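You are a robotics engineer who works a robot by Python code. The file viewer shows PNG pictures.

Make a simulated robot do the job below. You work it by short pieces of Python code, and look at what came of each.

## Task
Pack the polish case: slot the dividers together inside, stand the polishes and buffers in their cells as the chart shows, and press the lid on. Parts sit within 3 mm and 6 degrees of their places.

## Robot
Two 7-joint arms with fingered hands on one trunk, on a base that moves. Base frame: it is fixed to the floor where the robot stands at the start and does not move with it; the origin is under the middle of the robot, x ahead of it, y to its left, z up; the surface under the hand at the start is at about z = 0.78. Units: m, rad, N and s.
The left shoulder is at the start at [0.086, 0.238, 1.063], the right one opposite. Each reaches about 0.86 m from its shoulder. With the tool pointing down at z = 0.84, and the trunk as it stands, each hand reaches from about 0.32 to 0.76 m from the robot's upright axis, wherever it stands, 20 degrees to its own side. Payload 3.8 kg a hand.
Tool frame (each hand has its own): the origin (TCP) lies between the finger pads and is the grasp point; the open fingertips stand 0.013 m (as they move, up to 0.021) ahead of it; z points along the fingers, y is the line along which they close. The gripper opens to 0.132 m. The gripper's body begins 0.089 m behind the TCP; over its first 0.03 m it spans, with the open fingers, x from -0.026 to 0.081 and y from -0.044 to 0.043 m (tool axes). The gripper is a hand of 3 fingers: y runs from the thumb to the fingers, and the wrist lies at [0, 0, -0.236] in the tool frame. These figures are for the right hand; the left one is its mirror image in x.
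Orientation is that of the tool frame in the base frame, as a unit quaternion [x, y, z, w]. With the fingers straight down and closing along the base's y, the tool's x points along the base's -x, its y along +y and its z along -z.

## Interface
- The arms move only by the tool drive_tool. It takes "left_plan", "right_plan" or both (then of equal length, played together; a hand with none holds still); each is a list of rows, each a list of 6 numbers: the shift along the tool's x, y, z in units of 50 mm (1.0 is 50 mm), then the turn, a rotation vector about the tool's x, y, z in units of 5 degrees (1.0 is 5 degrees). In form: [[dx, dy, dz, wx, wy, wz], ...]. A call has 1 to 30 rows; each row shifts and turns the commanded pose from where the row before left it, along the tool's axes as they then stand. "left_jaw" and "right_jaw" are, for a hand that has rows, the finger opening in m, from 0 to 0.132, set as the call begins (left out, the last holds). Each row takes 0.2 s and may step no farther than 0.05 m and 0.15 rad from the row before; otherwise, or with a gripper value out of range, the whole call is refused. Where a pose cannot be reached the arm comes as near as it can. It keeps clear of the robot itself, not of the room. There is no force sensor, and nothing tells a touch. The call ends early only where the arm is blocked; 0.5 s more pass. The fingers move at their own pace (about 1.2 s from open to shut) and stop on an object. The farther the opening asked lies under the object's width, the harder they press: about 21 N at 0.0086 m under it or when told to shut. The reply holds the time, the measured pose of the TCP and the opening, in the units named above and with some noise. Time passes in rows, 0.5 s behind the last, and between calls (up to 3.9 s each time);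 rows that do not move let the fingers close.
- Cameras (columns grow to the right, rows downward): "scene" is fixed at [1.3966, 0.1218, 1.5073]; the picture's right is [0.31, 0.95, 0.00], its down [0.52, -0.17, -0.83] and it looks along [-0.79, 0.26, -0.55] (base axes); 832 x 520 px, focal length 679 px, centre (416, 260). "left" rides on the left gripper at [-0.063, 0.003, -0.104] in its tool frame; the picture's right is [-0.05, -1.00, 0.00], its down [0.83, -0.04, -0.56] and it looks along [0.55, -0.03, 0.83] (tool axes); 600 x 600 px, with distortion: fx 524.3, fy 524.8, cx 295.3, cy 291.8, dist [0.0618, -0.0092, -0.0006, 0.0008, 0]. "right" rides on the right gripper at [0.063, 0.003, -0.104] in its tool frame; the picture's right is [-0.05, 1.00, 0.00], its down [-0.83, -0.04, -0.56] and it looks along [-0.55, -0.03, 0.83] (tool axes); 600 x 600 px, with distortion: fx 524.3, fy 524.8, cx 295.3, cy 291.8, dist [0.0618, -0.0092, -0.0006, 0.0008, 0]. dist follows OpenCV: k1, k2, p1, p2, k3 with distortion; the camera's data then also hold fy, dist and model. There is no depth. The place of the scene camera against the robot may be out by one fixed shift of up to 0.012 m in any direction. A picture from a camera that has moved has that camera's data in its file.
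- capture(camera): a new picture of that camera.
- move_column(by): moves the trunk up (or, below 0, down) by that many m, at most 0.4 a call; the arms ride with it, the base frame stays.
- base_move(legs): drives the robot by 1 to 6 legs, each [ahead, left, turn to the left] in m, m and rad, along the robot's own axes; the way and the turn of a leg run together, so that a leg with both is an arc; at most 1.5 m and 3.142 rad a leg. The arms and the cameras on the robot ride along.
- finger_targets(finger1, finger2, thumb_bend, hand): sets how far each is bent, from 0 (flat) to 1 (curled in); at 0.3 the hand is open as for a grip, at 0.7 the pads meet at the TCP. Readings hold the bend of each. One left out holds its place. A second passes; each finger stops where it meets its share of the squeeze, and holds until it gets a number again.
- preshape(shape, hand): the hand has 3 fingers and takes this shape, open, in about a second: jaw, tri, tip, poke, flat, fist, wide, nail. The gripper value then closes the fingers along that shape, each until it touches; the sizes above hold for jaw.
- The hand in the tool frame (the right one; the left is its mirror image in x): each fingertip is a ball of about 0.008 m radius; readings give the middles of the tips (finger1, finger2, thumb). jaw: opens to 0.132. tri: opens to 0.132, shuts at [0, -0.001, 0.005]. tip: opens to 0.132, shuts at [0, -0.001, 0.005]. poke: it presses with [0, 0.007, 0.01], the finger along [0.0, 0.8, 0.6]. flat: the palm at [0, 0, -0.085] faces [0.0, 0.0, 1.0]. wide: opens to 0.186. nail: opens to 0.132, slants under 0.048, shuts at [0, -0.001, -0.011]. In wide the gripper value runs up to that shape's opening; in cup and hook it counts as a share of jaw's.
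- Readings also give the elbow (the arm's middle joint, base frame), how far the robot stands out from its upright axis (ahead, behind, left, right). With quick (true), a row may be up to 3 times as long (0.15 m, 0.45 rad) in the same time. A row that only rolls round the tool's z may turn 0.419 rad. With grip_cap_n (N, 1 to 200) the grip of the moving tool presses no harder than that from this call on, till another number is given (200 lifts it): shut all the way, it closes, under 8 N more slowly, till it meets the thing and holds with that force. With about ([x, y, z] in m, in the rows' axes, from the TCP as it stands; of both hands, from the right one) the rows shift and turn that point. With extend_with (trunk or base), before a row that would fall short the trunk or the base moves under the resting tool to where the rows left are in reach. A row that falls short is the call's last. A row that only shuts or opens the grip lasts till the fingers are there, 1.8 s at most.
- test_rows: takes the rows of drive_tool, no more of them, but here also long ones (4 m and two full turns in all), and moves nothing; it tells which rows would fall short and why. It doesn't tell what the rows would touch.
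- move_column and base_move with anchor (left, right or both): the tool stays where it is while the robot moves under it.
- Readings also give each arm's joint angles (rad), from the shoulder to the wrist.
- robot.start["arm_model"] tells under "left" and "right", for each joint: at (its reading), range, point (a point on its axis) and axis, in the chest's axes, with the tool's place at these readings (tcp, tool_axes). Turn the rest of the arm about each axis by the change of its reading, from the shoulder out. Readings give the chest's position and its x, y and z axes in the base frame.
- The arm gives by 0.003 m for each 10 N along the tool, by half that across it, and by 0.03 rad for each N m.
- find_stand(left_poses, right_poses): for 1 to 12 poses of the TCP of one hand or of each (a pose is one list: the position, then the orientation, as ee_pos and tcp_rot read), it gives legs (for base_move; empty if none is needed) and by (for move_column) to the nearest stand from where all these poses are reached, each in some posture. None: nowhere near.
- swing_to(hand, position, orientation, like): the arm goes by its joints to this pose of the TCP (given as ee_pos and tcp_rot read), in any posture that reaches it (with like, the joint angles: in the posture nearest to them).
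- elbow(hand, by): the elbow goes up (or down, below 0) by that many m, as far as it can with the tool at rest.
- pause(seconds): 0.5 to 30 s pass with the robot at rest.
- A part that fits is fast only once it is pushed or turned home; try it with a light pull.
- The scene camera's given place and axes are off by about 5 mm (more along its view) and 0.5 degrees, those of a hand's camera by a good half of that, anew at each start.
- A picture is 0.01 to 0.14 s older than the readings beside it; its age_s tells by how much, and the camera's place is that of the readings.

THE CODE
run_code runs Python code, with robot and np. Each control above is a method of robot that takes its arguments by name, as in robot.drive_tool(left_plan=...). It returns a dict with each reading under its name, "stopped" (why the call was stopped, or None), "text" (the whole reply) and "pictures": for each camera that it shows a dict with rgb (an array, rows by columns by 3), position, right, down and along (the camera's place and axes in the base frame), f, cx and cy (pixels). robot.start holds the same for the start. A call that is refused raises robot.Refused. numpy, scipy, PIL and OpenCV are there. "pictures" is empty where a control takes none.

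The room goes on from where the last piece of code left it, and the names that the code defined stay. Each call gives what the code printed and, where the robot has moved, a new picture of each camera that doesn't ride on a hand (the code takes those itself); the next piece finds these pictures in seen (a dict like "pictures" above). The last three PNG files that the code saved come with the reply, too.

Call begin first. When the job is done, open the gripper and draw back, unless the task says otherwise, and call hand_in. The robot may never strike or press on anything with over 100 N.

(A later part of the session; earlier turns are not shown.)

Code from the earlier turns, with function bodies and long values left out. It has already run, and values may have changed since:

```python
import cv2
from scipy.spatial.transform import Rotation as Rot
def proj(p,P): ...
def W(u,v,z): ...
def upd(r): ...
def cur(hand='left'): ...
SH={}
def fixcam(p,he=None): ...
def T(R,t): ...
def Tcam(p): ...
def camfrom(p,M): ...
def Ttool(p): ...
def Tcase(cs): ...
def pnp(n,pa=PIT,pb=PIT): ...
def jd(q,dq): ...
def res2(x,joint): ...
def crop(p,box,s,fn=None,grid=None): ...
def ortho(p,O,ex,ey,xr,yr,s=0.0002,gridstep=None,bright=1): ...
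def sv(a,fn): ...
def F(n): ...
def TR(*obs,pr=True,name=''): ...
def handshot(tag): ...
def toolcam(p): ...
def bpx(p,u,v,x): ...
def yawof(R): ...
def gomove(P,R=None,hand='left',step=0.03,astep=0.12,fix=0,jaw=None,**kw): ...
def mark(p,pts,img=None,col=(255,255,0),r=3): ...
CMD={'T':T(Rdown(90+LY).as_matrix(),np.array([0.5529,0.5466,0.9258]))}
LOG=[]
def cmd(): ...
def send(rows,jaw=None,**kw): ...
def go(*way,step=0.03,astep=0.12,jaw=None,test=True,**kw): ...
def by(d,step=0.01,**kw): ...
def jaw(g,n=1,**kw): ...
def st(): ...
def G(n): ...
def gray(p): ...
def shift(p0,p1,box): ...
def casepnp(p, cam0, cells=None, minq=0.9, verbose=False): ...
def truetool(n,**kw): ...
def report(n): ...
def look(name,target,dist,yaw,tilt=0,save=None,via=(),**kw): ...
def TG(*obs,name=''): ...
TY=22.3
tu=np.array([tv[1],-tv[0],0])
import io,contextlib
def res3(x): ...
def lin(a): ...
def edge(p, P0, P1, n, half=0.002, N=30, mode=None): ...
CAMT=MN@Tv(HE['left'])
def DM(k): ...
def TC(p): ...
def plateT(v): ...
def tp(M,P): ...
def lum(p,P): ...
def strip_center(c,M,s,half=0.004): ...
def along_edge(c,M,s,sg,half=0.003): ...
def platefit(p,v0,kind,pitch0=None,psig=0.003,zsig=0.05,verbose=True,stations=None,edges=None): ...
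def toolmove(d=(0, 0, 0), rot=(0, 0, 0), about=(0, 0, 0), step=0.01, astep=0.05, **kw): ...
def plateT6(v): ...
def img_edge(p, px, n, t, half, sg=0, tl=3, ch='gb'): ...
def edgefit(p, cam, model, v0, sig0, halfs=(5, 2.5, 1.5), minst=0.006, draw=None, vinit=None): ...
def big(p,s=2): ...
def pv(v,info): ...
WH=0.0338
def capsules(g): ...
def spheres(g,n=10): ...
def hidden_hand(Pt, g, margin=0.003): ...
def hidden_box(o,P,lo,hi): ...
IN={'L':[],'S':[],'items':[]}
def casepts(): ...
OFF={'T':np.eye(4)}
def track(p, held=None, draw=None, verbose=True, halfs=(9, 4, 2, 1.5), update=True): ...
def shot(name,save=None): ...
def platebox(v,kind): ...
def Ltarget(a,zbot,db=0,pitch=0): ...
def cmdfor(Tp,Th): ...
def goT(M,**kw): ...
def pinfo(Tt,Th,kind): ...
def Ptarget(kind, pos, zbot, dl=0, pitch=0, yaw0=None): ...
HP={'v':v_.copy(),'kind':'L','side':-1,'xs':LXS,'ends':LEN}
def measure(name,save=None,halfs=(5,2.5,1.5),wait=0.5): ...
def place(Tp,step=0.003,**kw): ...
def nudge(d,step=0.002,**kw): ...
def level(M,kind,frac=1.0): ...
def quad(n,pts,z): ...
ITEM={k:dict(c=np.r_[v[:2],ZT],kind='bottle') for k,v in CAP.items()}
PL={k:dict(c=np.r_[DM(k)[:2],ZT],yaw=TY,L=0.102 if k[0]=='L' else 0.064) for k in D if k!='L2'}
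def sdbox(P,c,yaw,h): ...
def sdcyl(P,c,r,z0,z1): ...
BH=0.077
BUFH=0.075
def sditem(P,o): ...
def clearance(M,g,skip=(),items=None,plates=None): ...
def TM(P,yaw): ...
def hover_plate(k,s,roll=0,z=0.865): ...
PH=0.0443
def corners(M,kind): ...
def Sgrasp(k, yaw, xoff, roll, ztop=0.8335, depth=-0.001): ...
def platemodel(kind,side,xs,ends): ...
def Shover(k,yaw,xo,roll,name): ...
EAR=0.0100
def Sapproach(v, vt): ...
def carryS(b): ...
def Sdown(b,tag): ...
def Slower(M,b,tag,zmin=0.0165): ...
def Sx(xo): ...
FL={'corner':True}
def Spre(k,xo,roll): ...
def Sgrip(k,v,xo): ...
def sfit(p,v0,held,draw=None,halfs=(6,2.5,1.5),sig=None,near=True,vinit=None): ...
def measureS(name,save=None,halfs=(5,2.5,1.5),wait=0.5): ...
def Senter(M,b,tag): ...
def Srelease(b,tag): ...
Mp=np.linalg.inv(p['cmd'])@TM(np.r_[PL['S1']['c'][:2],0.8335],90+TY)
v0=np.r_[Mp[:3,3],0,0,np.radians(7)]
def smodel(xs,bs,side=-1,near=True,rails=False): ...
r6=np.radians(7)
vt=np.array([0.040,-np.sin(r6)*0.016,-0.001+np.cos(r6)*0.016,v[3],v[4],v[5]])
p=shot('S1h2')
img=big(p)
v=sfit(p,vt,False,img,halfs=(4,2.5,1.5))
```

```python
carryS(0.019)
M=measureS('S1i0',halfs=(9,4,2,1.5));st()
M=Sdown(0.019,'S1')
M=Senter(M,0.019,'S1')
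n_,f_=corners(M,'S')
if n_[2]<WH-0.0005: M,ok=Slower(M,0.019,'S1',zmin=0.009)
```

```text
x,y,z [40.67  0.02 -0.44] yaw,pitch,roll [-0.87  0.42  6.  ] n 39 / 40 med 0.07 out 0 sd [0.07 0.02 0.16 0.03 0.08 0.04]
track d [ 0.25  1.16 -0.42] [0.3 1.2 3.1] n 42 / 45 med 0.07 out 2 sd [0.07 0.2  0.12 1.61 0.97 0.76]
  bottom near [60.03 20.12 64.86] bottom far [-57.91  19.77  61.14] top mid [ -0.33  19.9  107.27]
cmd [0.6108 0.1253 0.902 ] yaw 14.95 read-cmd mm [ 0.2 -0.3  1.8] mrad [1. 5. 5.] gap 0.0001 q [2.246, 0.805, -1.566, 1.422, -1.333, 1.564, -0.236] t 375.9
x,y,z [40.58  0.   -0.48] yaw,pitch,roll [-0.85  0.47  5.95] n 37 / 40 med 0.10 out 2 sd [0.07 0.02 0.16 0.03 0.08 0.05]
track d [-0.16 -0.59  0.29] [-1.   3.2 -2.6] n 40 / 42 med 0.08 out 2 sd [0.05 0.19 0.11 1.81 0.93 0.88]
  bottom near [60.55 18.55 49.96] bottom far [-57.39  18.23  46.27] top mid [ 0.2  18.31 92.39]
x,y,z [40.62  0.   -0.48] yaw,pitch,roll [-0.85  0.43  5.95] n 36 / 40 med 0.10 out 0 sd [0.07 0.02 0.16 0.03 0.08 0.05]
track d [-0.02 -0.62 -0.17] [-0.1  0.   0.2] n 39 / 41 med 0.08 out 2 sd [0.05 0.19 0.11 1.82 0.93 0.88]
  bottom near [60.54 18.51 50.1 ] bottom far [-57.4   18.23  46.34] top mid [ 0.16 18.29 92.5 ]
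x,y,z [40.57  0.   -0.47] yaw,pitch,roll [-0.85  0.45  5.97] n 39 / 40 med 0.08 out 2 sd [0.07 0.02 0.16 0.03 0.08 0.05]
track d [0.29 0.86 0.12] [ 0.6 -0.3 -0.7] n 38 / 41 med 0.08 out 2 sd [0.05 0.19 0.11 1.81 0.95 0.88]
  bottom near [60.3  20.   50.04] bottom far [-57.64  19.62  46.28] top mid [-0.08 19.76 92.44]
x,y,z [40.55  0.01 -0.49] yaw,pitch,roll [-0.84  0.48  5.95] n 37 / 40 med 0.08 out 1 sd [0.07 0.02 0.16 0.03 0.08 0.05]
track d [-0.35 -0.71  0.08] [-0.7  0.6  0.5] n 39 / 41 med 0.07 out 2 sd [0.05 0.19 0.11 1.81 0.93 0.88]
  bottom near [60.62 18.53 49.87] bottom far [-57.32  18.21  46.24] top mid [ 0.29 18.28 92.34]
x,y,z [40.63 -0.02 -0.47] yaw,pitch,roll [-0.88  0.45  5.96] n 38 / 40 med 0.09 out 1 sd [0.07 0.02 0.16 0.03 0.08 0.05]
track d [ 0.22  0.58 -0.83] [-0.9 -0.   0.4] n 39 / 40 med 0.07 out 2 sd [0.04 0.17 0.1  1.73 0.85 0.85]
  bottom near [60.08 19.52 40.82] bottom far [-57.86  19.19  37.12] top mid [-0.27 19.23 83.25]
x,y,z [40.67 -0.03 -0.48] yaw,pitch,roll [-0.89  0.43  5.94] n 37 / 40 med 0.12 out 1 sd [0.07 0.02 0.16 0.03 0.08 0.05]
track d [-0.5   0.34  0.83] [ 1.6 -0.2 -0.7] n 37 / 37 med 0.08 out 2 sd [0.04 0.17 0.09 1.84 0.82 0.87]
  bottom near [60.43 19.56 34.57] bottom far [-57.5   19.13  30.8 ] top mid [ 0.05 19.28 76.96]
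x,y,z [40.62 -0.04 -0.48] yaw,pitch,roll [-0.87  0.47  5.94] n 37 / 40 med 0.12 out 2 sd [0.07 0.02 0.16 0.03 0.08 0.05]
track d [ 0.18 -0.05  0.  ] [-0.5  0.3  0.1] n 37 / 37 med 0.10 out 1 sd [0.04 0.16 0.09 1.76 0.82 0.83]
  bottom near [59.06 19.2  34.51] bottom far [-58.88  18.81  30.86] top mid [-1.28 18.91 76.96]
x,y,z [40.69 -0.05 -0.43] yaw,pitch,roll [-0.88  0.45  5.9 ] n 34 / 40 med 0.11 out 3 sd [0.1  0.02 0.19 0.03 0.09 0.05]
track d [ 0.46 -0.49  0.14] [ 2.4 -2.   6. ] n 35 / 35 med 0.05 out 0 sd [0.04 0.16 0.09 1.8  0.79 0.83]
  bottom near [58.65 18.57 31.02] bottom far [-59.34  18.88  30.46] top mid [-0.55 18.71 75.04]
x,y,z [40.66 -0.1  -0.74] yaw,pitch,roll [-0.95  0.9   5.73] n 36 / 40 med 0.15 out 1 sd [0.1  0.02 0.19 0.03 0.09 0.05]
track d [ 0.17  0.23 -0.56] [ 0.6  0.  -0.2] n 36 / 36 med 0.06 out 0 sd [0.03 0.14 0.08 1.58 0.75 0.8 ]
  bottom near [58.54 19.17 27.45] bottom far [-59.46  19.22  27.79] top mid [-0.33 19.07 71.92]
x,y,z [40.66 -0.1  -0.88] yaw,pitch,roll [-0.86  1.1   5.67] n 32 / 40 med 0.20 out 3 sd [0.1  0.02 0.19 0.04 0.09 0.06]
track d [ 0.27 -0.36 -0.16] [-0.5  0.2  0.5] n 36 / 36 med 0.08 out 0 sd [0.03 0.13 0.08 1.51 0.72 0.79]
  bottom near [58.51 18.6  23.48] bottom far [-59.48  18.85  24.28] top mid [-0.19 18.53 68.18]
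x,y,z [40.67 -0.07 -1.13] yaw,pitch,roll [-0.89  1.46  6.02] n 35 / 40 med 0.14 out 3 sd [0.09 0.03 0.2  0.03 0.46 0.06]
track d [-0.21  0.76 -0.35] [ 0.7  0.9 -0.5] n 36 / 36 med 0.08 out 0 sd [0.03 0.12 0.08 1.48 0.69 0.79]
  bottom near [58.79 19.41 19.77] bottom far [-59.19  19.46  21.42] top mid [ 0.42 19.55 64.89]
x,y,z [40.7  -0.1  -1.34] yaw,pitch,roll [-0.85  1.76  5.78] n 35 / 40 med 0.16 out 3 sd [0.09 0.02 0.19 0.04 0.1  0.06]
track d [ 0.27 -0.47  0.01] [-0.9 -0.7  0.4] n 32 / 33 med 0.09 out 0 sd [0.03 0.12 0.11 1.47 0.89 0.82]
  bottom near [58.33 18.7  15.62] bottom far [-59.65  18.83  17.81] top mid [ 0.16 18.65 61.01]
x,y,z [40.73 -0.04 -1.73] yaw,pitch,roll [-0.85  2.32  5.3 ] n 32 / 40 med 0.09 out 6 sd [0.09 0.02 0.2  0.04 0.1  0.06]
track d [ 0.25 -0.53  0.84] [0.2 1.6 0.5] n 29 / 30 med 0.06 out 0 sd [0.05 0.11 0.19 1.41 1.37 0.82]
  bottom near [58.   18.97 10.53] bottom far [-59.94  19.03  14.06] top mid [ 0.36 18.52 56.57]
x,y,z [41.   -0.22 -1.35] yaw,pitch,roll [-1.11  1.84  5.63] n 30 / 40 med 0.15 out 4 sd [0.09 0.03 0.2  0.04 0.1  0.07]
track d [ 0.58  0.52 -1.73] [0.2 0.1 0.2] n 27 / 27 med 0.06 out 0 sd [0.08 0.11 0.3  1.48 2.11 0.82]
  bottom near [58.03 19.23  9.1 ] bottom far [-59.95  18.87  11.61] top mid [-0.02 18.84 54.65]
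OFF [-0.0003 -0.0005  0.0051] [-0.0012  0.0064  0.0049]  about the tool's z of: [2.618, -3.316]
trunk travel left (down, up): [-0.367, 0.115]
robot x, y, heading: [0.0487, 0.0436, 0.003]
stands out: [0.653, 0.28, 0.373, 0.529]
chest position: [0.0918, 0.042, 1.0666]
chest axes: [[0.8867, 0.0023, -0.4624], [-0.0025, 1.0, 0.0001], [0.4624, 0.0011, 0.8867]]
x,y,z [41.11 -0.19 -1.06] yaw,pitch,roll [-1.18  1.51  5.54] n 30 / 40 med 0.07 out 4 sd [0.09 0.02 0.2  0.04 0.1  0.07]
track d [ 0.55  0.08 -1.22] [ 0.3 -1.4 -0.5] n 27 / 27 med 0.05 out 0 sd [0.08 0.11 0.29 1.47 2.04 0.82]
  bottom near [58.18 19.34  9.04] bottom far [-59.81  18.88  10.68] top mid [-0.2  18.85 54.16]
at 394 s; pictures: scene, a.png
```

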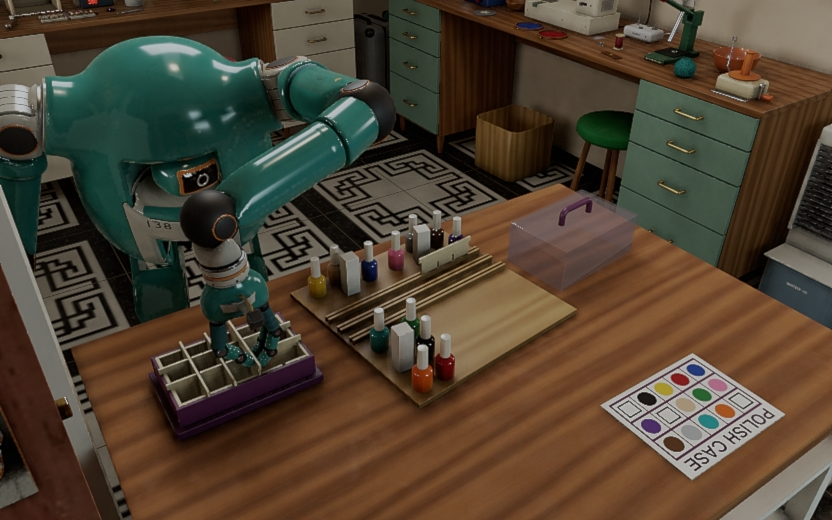

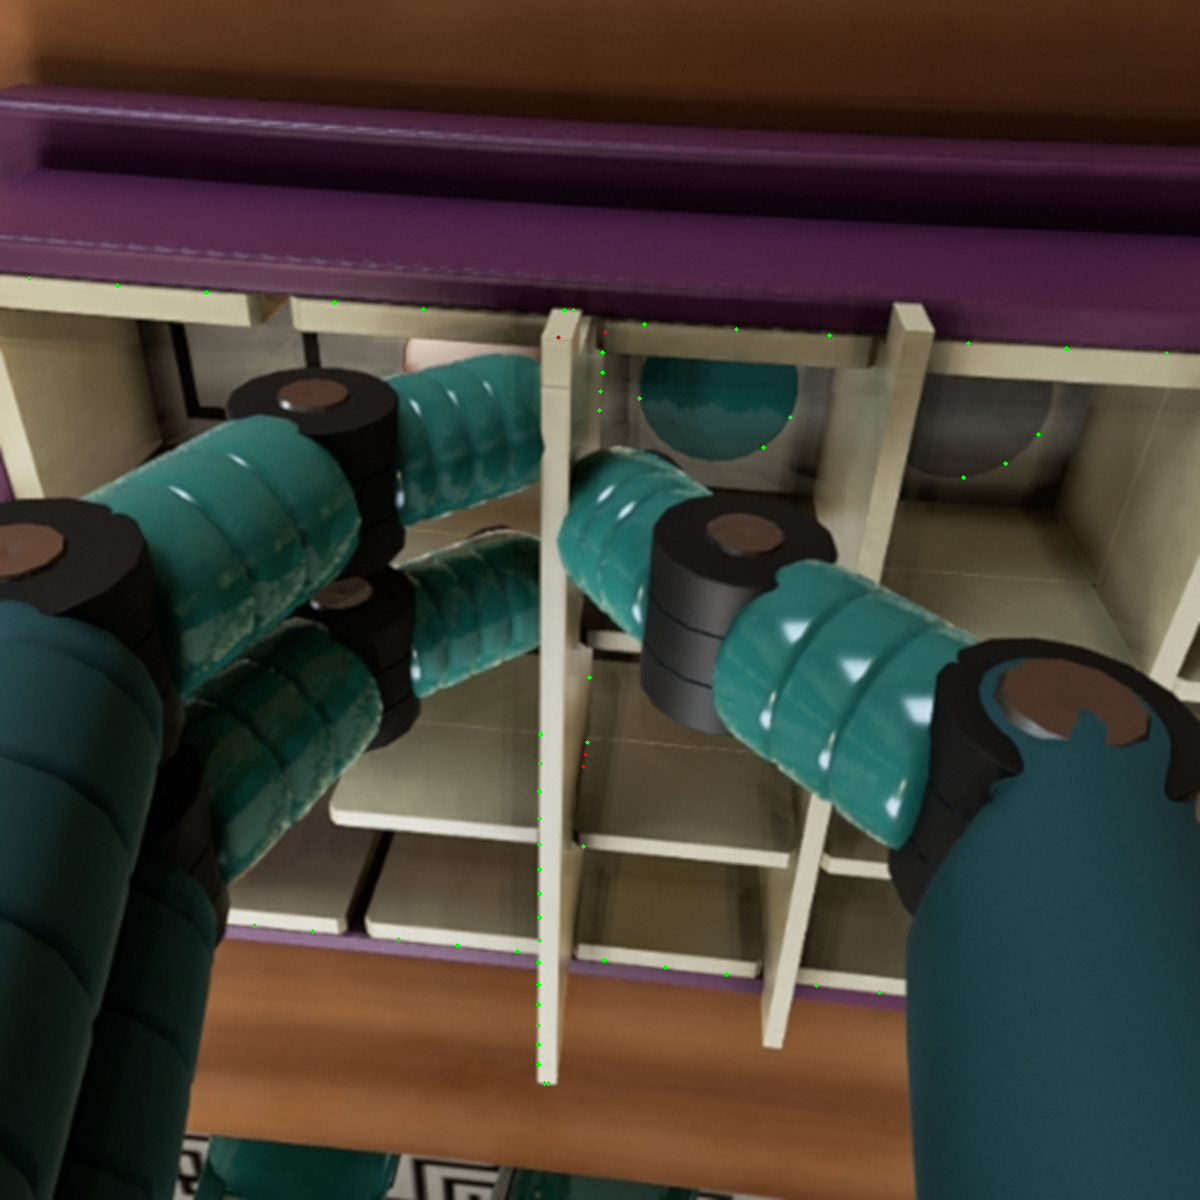

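```python
nudge([0,0,0.003]);M=measureS('S1u')
jaw(0.009,n=3)
b=0.019
p=shot('S1r0');img=big(p)
Tt=track(p,[(plateT6(HP['v']),[-0.07,-0.006,-0.001],[0.07,0.006,0.07])],draw=img)
for P in proj(camfrom(p,Tt@CAMT),[[0.064,b,PH],[-0.064,b,PH]]): cv2.circle(img,(int(P[0]*2+.5),int(P[1]*2+.5)),3,(255,0,255),1)
sv(img,'c.png')
```

```text
x,y,z [40.93  0.03 -0.56] yaw,pitch,roll [-0.78  0.89  6.24] n 28 / 39 med 0.14 out 1 sd [0.09 0.03 0.19 0.04 0.09 0.07]
track d [-0.36  0.15  2.31] [0.3 2.  1. ] n 30 / 31 med 0.08 out 0 sd [0.05 0.11 0.18 1.41 1.31 0.83]
  bottom near [59.13 18.94  9.84] bottom far [-58.86  19.51  10.54] top mid [ 0.4  19.52 54.49]
track d [-1.41  0.57  0.11] [-0.4 -3.3 -1.8] n 27 / 27 med 0.10 out 0 sd [0.09 0.11 0.31 1.37 2.14 0.84]
at 397 s; pictures: scene, c.png
```

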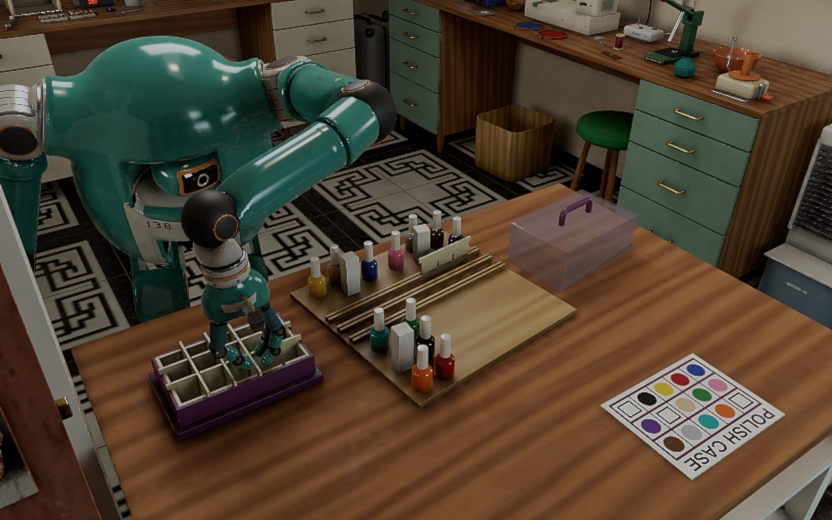

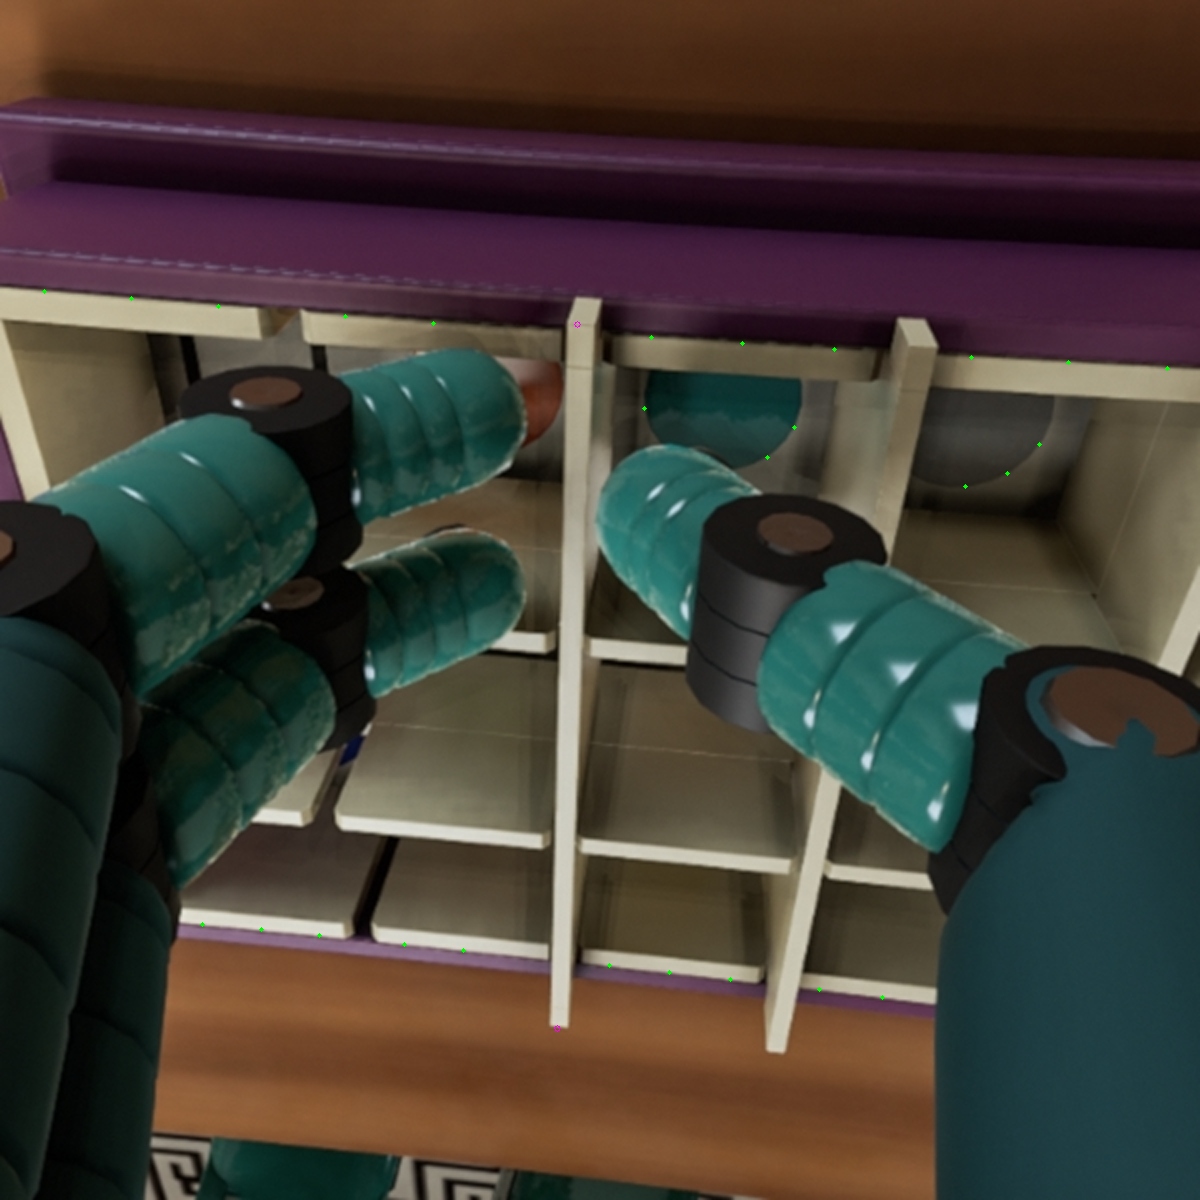

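```python
IN['S'].append(0.019)
by([0,0,0.05],step=0.02)
def drawitem(img,cam,o,col=(255,0,255)):
    s=img.shape[0]/600
    def pl(P):
        q=proj(cam,P);cv2.polylines(img,[np.round(((q+.5)*s-.5)*16).astype(np.int32)],True,col,1,cv2.LINE_AA,4)
    a=np.linspace(0,2*np.pi,30)
    if o['kind']=='bottle':
        for r_,z in ((0.007,BH),(0.0145,0.0),(0.0145,0.036)): pl(o['c']+np.c_[r_*np.cos(a),r_*np.sin(a),z+0*a])
    else:
        Rz=Rot.from_euler('z',o['yaw'],degrees=True)
        for z in (0,BUFH): pl(o['c']+Rz.apply([[.0128,.0128,z],[-.0128,.0128,z],[-.0128,-.0128,z],[.0128,-.0128,z]]))
Mg=Sgrasp('S2',90+TY,0.016,12);up=T(np.eye(3),[0,0,0.035])@Mg
go((W(0.58,0.2,0.94),80),(np.r_[up[:2,3],0.94]-0.03*tu,Rot.from_matrix(up[:3,:3])),jaw=0.09);upd(robot.pause(seconds=0.6))
p=shot('S2pre');img=big(p)
for k in ('buf2','purple','brown','grey','pink'): drawitem(img,fixcam(p),ITEM[k])
sv(img,'a.png')
```

```text
OFF [-0.0031 -0.0002  0.006 ] [-0.0008  0.0058  0.0088] rn about the tool's z of: [3.665, -2.269]
trunk travel left (down, up): [-0.367, 0.115]
robot x, y, heading: [0.0487, 0.0436, 0.003]
stands out: [0.406, 0.28, 0.617, 0.529]
chest position: [0.0914, 0.0426, 1.0654]
chest axes: [[0.8863, 0.0022, -0.4632], [-0.0025, 1.0, 0.0], [0.4632, 0.0012, 0.8863]]
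at 402 s; pictures: scene, a.png
```

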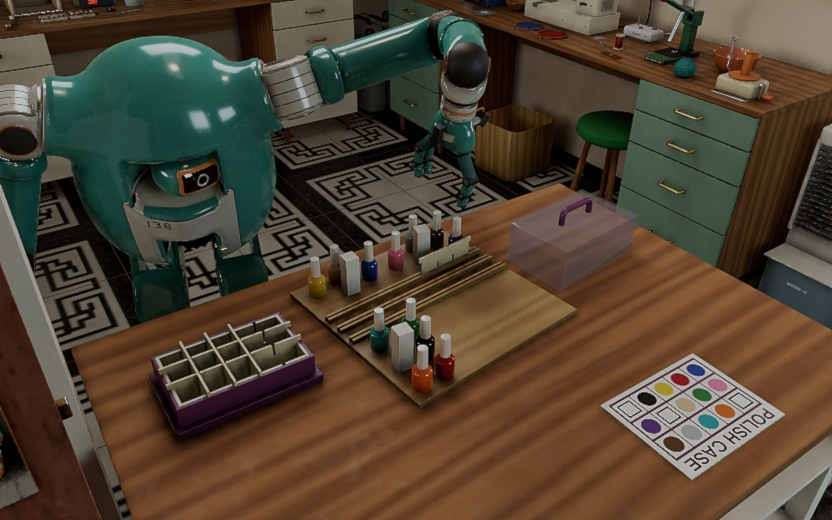

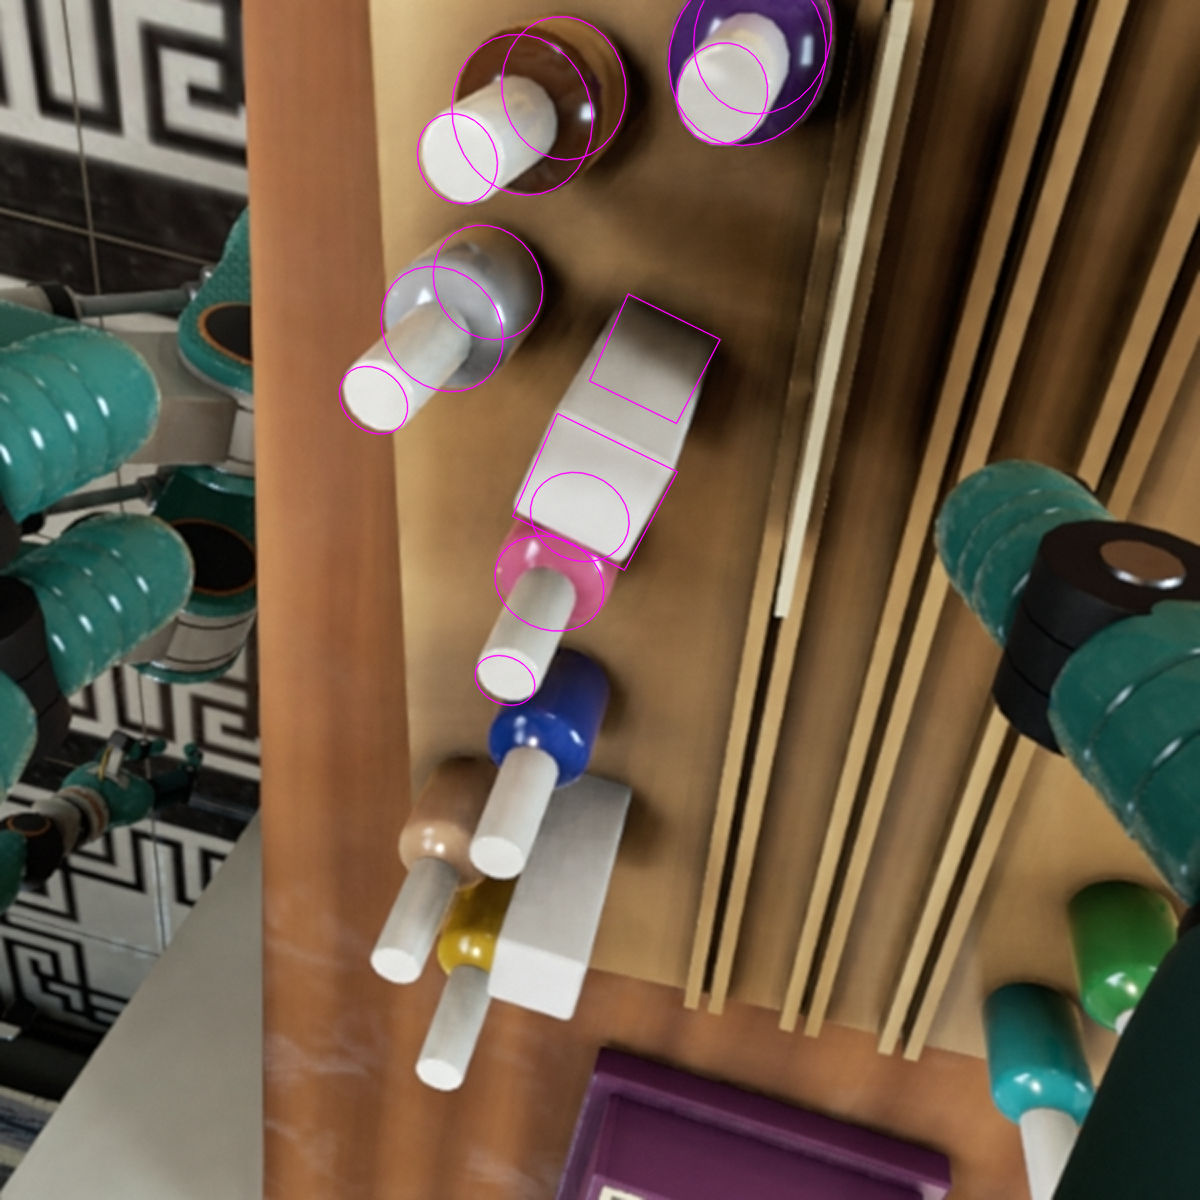

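```python
def rebase(n=4,verbose=True):
    dP=[];dR=[]
    with contextlib.redirect_stdout(io.StringIO()):
        for k in range(n):
            by([0,0,0.004 if k%2==0 else -0.004])
            P,R=cur();Pc,Rc_=cmd();dP.append(P-Pc);dR.append((R*Rc_.inv()).as_rotvec())
    dP=np.array(dP);dR=np.array(dR)
    Pc,Rc_=cmd();CMD['T']=T((Rot.from_rotvec(dR.mean(0))*Rc_).as_matrix(),Pc+dP.mean(0));OFF['T']=np.eye(4)
    if verbose: print('rebase',np.round(dP.mean(0)*1000,1),np.round(dP.std(0)*1000,1),np.round(dR.mean(0)*1000,1))
for e in LOG[-60::4]: print(np.round(e[0],3),np.round((e[2]-e[0])*1000,1),np.round((e[3]*e[1].inv()).as_rotvec()*1000))
rebase(6)
```

```text
[0.607 0.044 0.872] [ 2.6 -0.5  1.7] [3. 3. 8.]
[0.607 0.044 0.865] [1.3 0.4 1. ] [3. 1. 1.]
[0.608 0.044 0.856] [1.4 1.2 2.6] [ 3.  1. -1.]
[0.512 0.382 0.847] [-0.2 -0.8  3. ] [ 1.  7. 10.]
[0.513 0.382 0.936] [1.6 0.1 2.5] [ 1.  7. 10.]
[0.621 0.089 0.876] [ 1.3 -1.1  1.6] [-0.  5. 11.]
[0.621 0.089 0.866] [ 3.3 -0.5  2.3] [1. 3. 9.]
[0.622 0.089 0.85 ] [2.6 0.3 2.1] [1. 3. 9.]
[0.439 0.38  0.93 ] [-0.4 -0.4  4.1] [3. 8. 6.]
[0.439 0.381 0.83 ] [-0.9 -1.1  3.9] [3. 8. 4.]
[0.611 0.125 0.902] [ 0.3 -0.5  1.7] [1. 5. 5.]
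[0.611 0.125 0.887] [ 2.5 -0.3  2.4] [0. 8. 8.]
[0.611 0.124 0.869] [ 0.3 -0.3  1.4] [-3.  6.  5.]
[0.612 0.125 0.853] [-0.1 -0.2  2.8] [-3.  6.  5.]
[0.614 0.126 0.848] [-0.  -0.1  2.8] [-1.  7.  3.]
rebase [-1.3 -1.4  5.6] [0.2 0.4 0.6] [3.6 7.4 5.5]
at 406 s; pictures: scene
```

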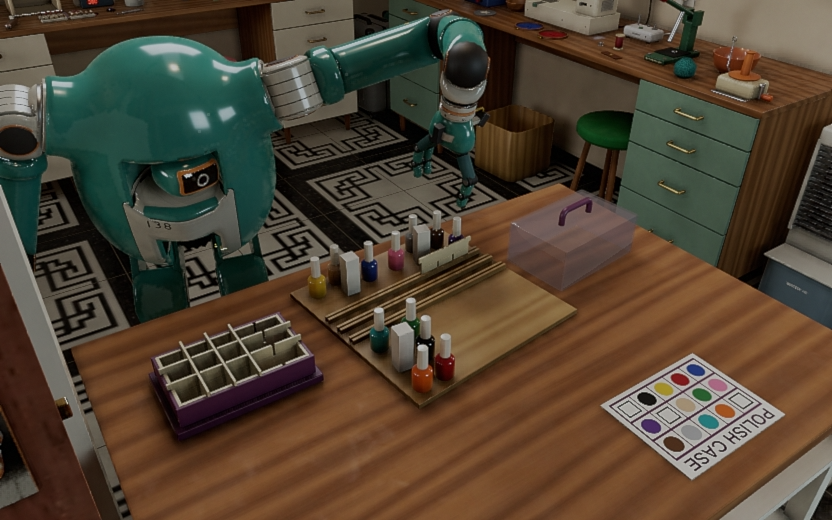

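```python
v=Spre('S2',0.016,12)
Mp=CMD['T']@plateT6(v);print(Mp[:3,3],PL['S2']['c'])
p=SH['S2h2'];img=big(p)
for k in ('buf2','purple'): drawitem(img,G('S2h2'),ITEM[k])
sv(img,'b.png')
vt=np.array([0.016,0.0066*np.sin(v[5]),-0.001,v[3],v[4],v[5]])
print(clearance(Sapproach(v,vt),0.010,['S2'])[:3])
```

```text
x,y,z [16.64 -6.49 33.36] yaw,pitch,roll [-0.25 -0.   12.  ] n 18 / 19 med 0.05 out 0 sd [0.05 0.02 0.21 0.03 0.11 0.01]
x,y,z [16.03 -3.2  14.6 ] yaw,pitch,roll [-0.23 -0.   12.  ] n 18 / 19 med 0.07 out 0 sd [0.05 0.02 0.2  0.02 0.11 0.01]
[0.3886 0.4995 0.8336] [0.3891 0.5005 0.789 ]
[(np.float64(4.0), 'purple'), (np.float64(4.1), 'buf2'), (np.float64(19.0), 'brown')]
at 411 s; pictures: scene, a.png, b.png
```

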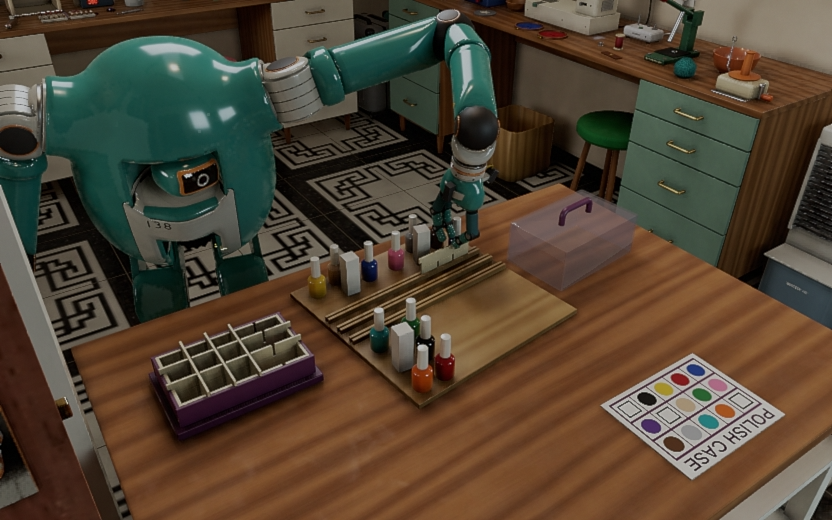

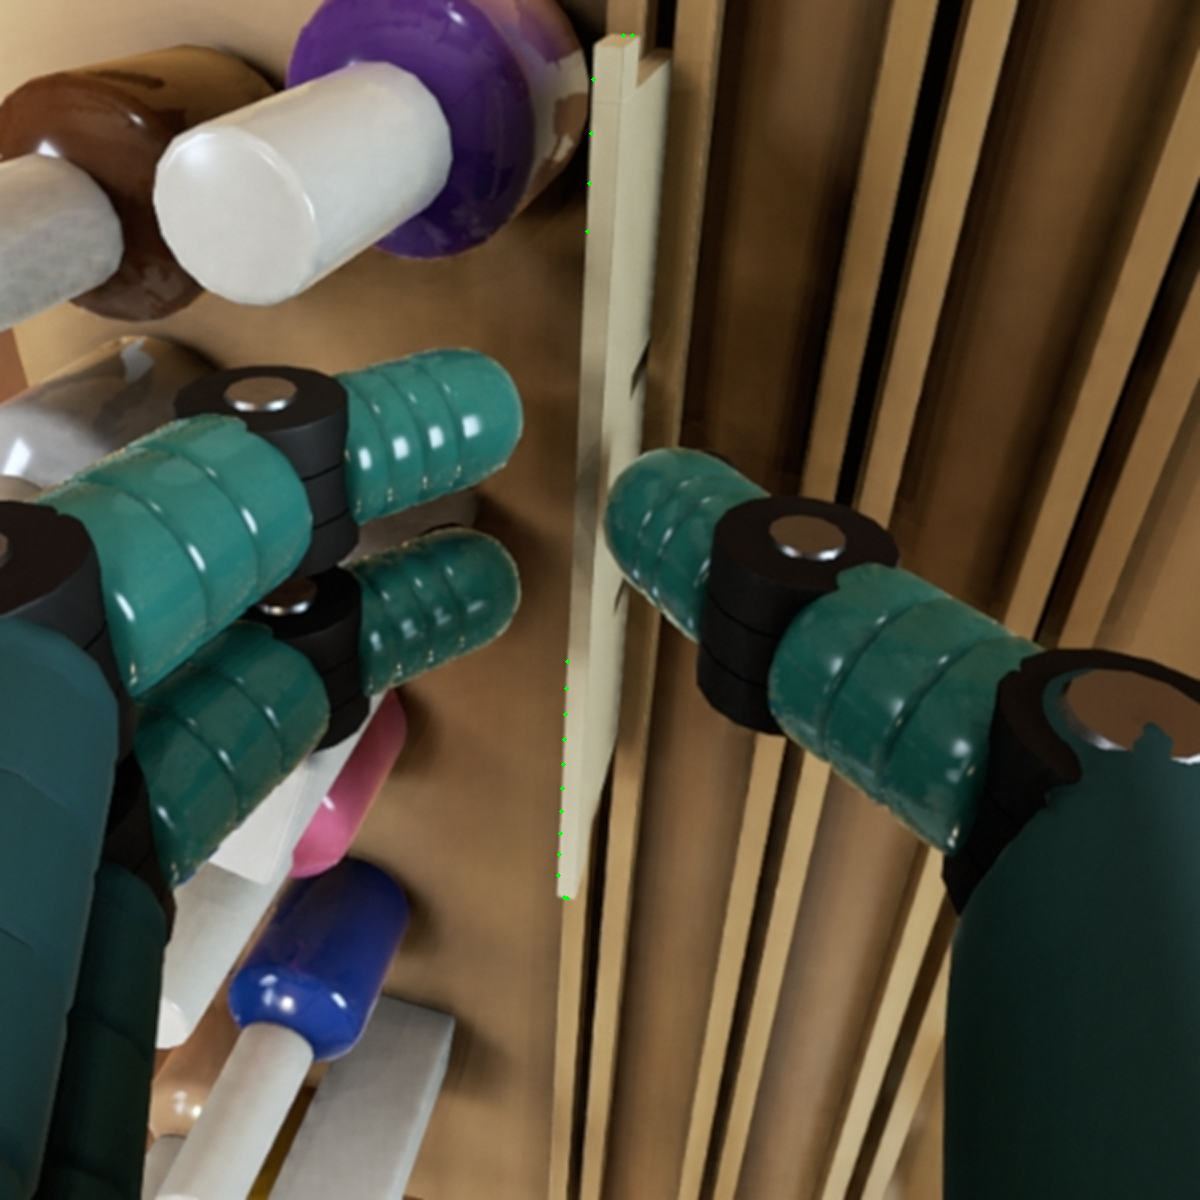

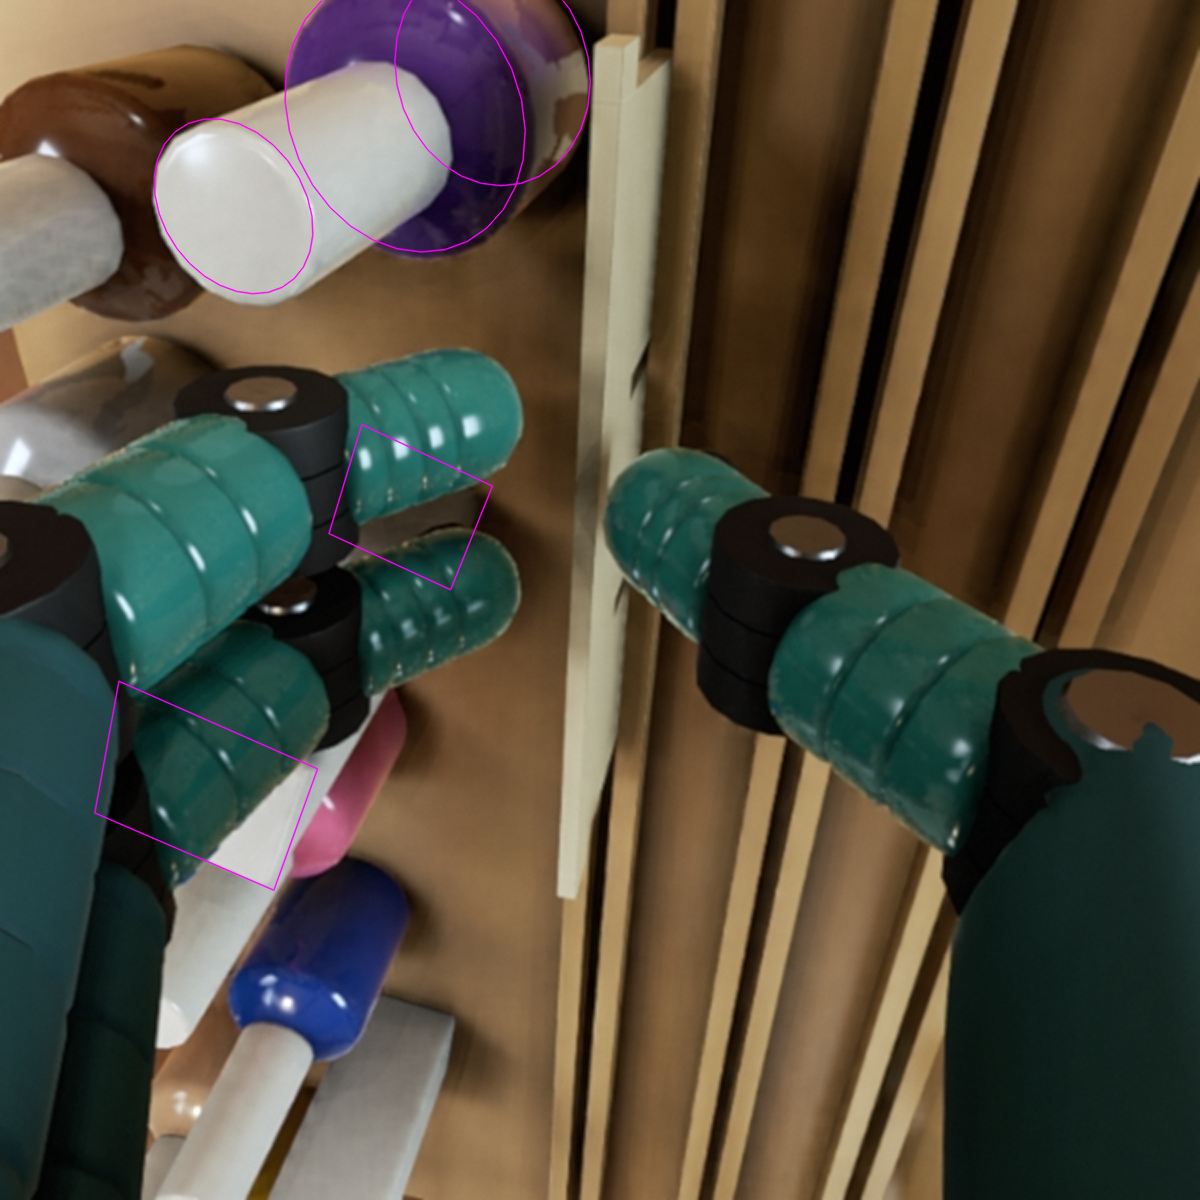

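```python
v2=Sgrip('S2',v,0.016)
```

```text
x,y,z [15.58  0.65 -1.52] yaw,pitch,roll [-0.24  0.   12.  ] n 18 / 19 med 0.03 out 0 sd [0.05 0.02 0.19 0.02 0.11 0.01]
cmd [0.3835 0.5147 0.8324] yaw 112.30 read-cmd mm [ 0.2  0.7 -0.2] mrad [-1. -5. -1.] gap 0.0 q [2.049, 2.061, -1.833, 1.988, -1.279, 1.419, 0.66] t 414.0
x,y,z [15.65  1.3  -2.56] yaw,pitch,roll [-0.28  0.   12.  ] n 18 / 19 med 0.06 out 0 sd [0.05 0.02 0.19 0.02 0.11 0.06]
x,y,z [15.65  1.15 -2.52] yaw,pitch,roll [0.16 0.19 9.55] n 37 / 39 med 0.05 out 0 sd [0.04 0.02 0.18 0.02 0.12 0.04]
at 417 s; pictures: scene, b.png, a.png
```

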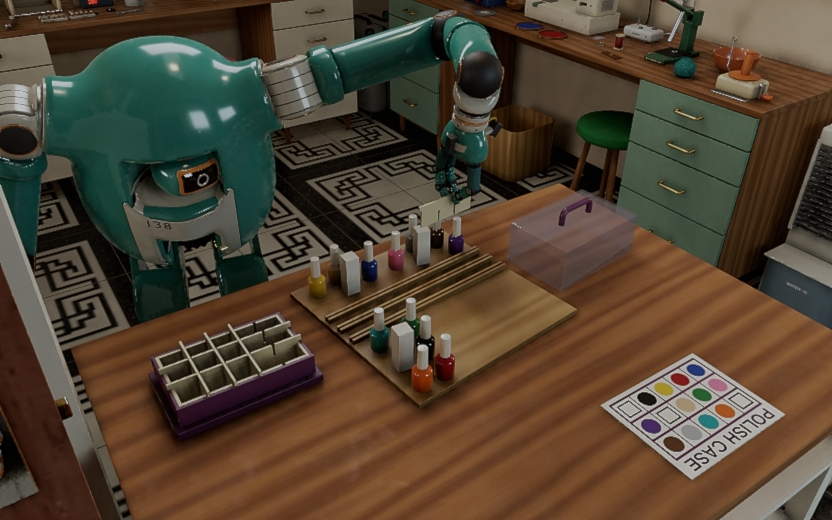

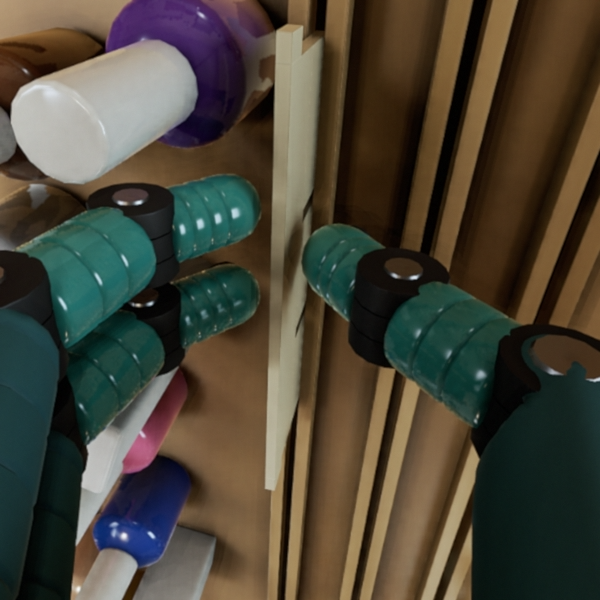

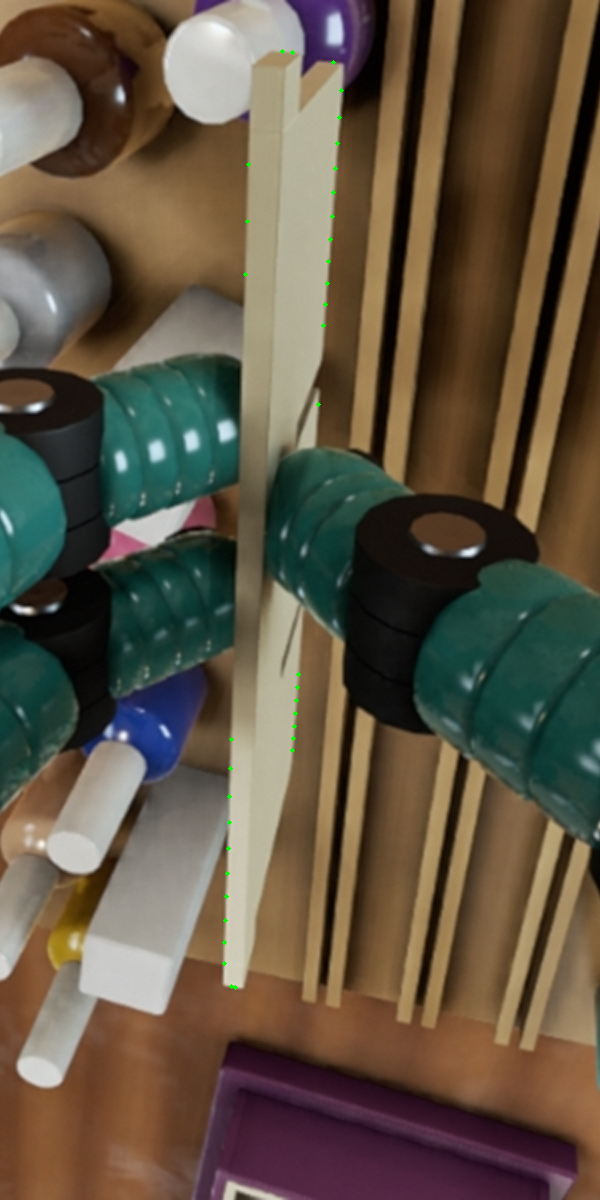

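```python
def sync():
    # OFF from the present reading (0.6 mm noise)
    P,R=cur();OFF['T']=T(R.as_matrix(),P)@np.linalg.inv(CMD['T'])
carryS(0.057);sync()
M=measureS('S2i0','a.png',halfs=(9,4,2,1.5));st()
```

```text
x,y,z [15.59  1.16 -2.45] yaw,pitch,roll [ 0.56 -0.25  9.26] n 37 / 39 med 0.07 out 0 sd [0.04 0.02 0.14 0.02 0.1  0.04]
track d [-0.98  0.36 -1.05] [ 4.6 -2.4  1.8] n 36 / 41 med 0.06 out 0 sd [0.09 0.28 0.23 2.97 1.17 0.75]
  bottom near [60.58 56.99 64.7 ] bottom far [-57.31  57.78  59.7 ] top mid [ -0.24  57.44 106.46]
cmd [0.5783 0.1547 0.9008] yaw 16.27 read-cmd mm [-1.3 -0.2 -0.8] mrad [-4.  0.  3.] gap 0.0003 q [2.25, 0.897, -1.581, 1.604, -1.34, 1.587, -0.136] t 423.2
at 423 s; pictures: scene, a.png
```

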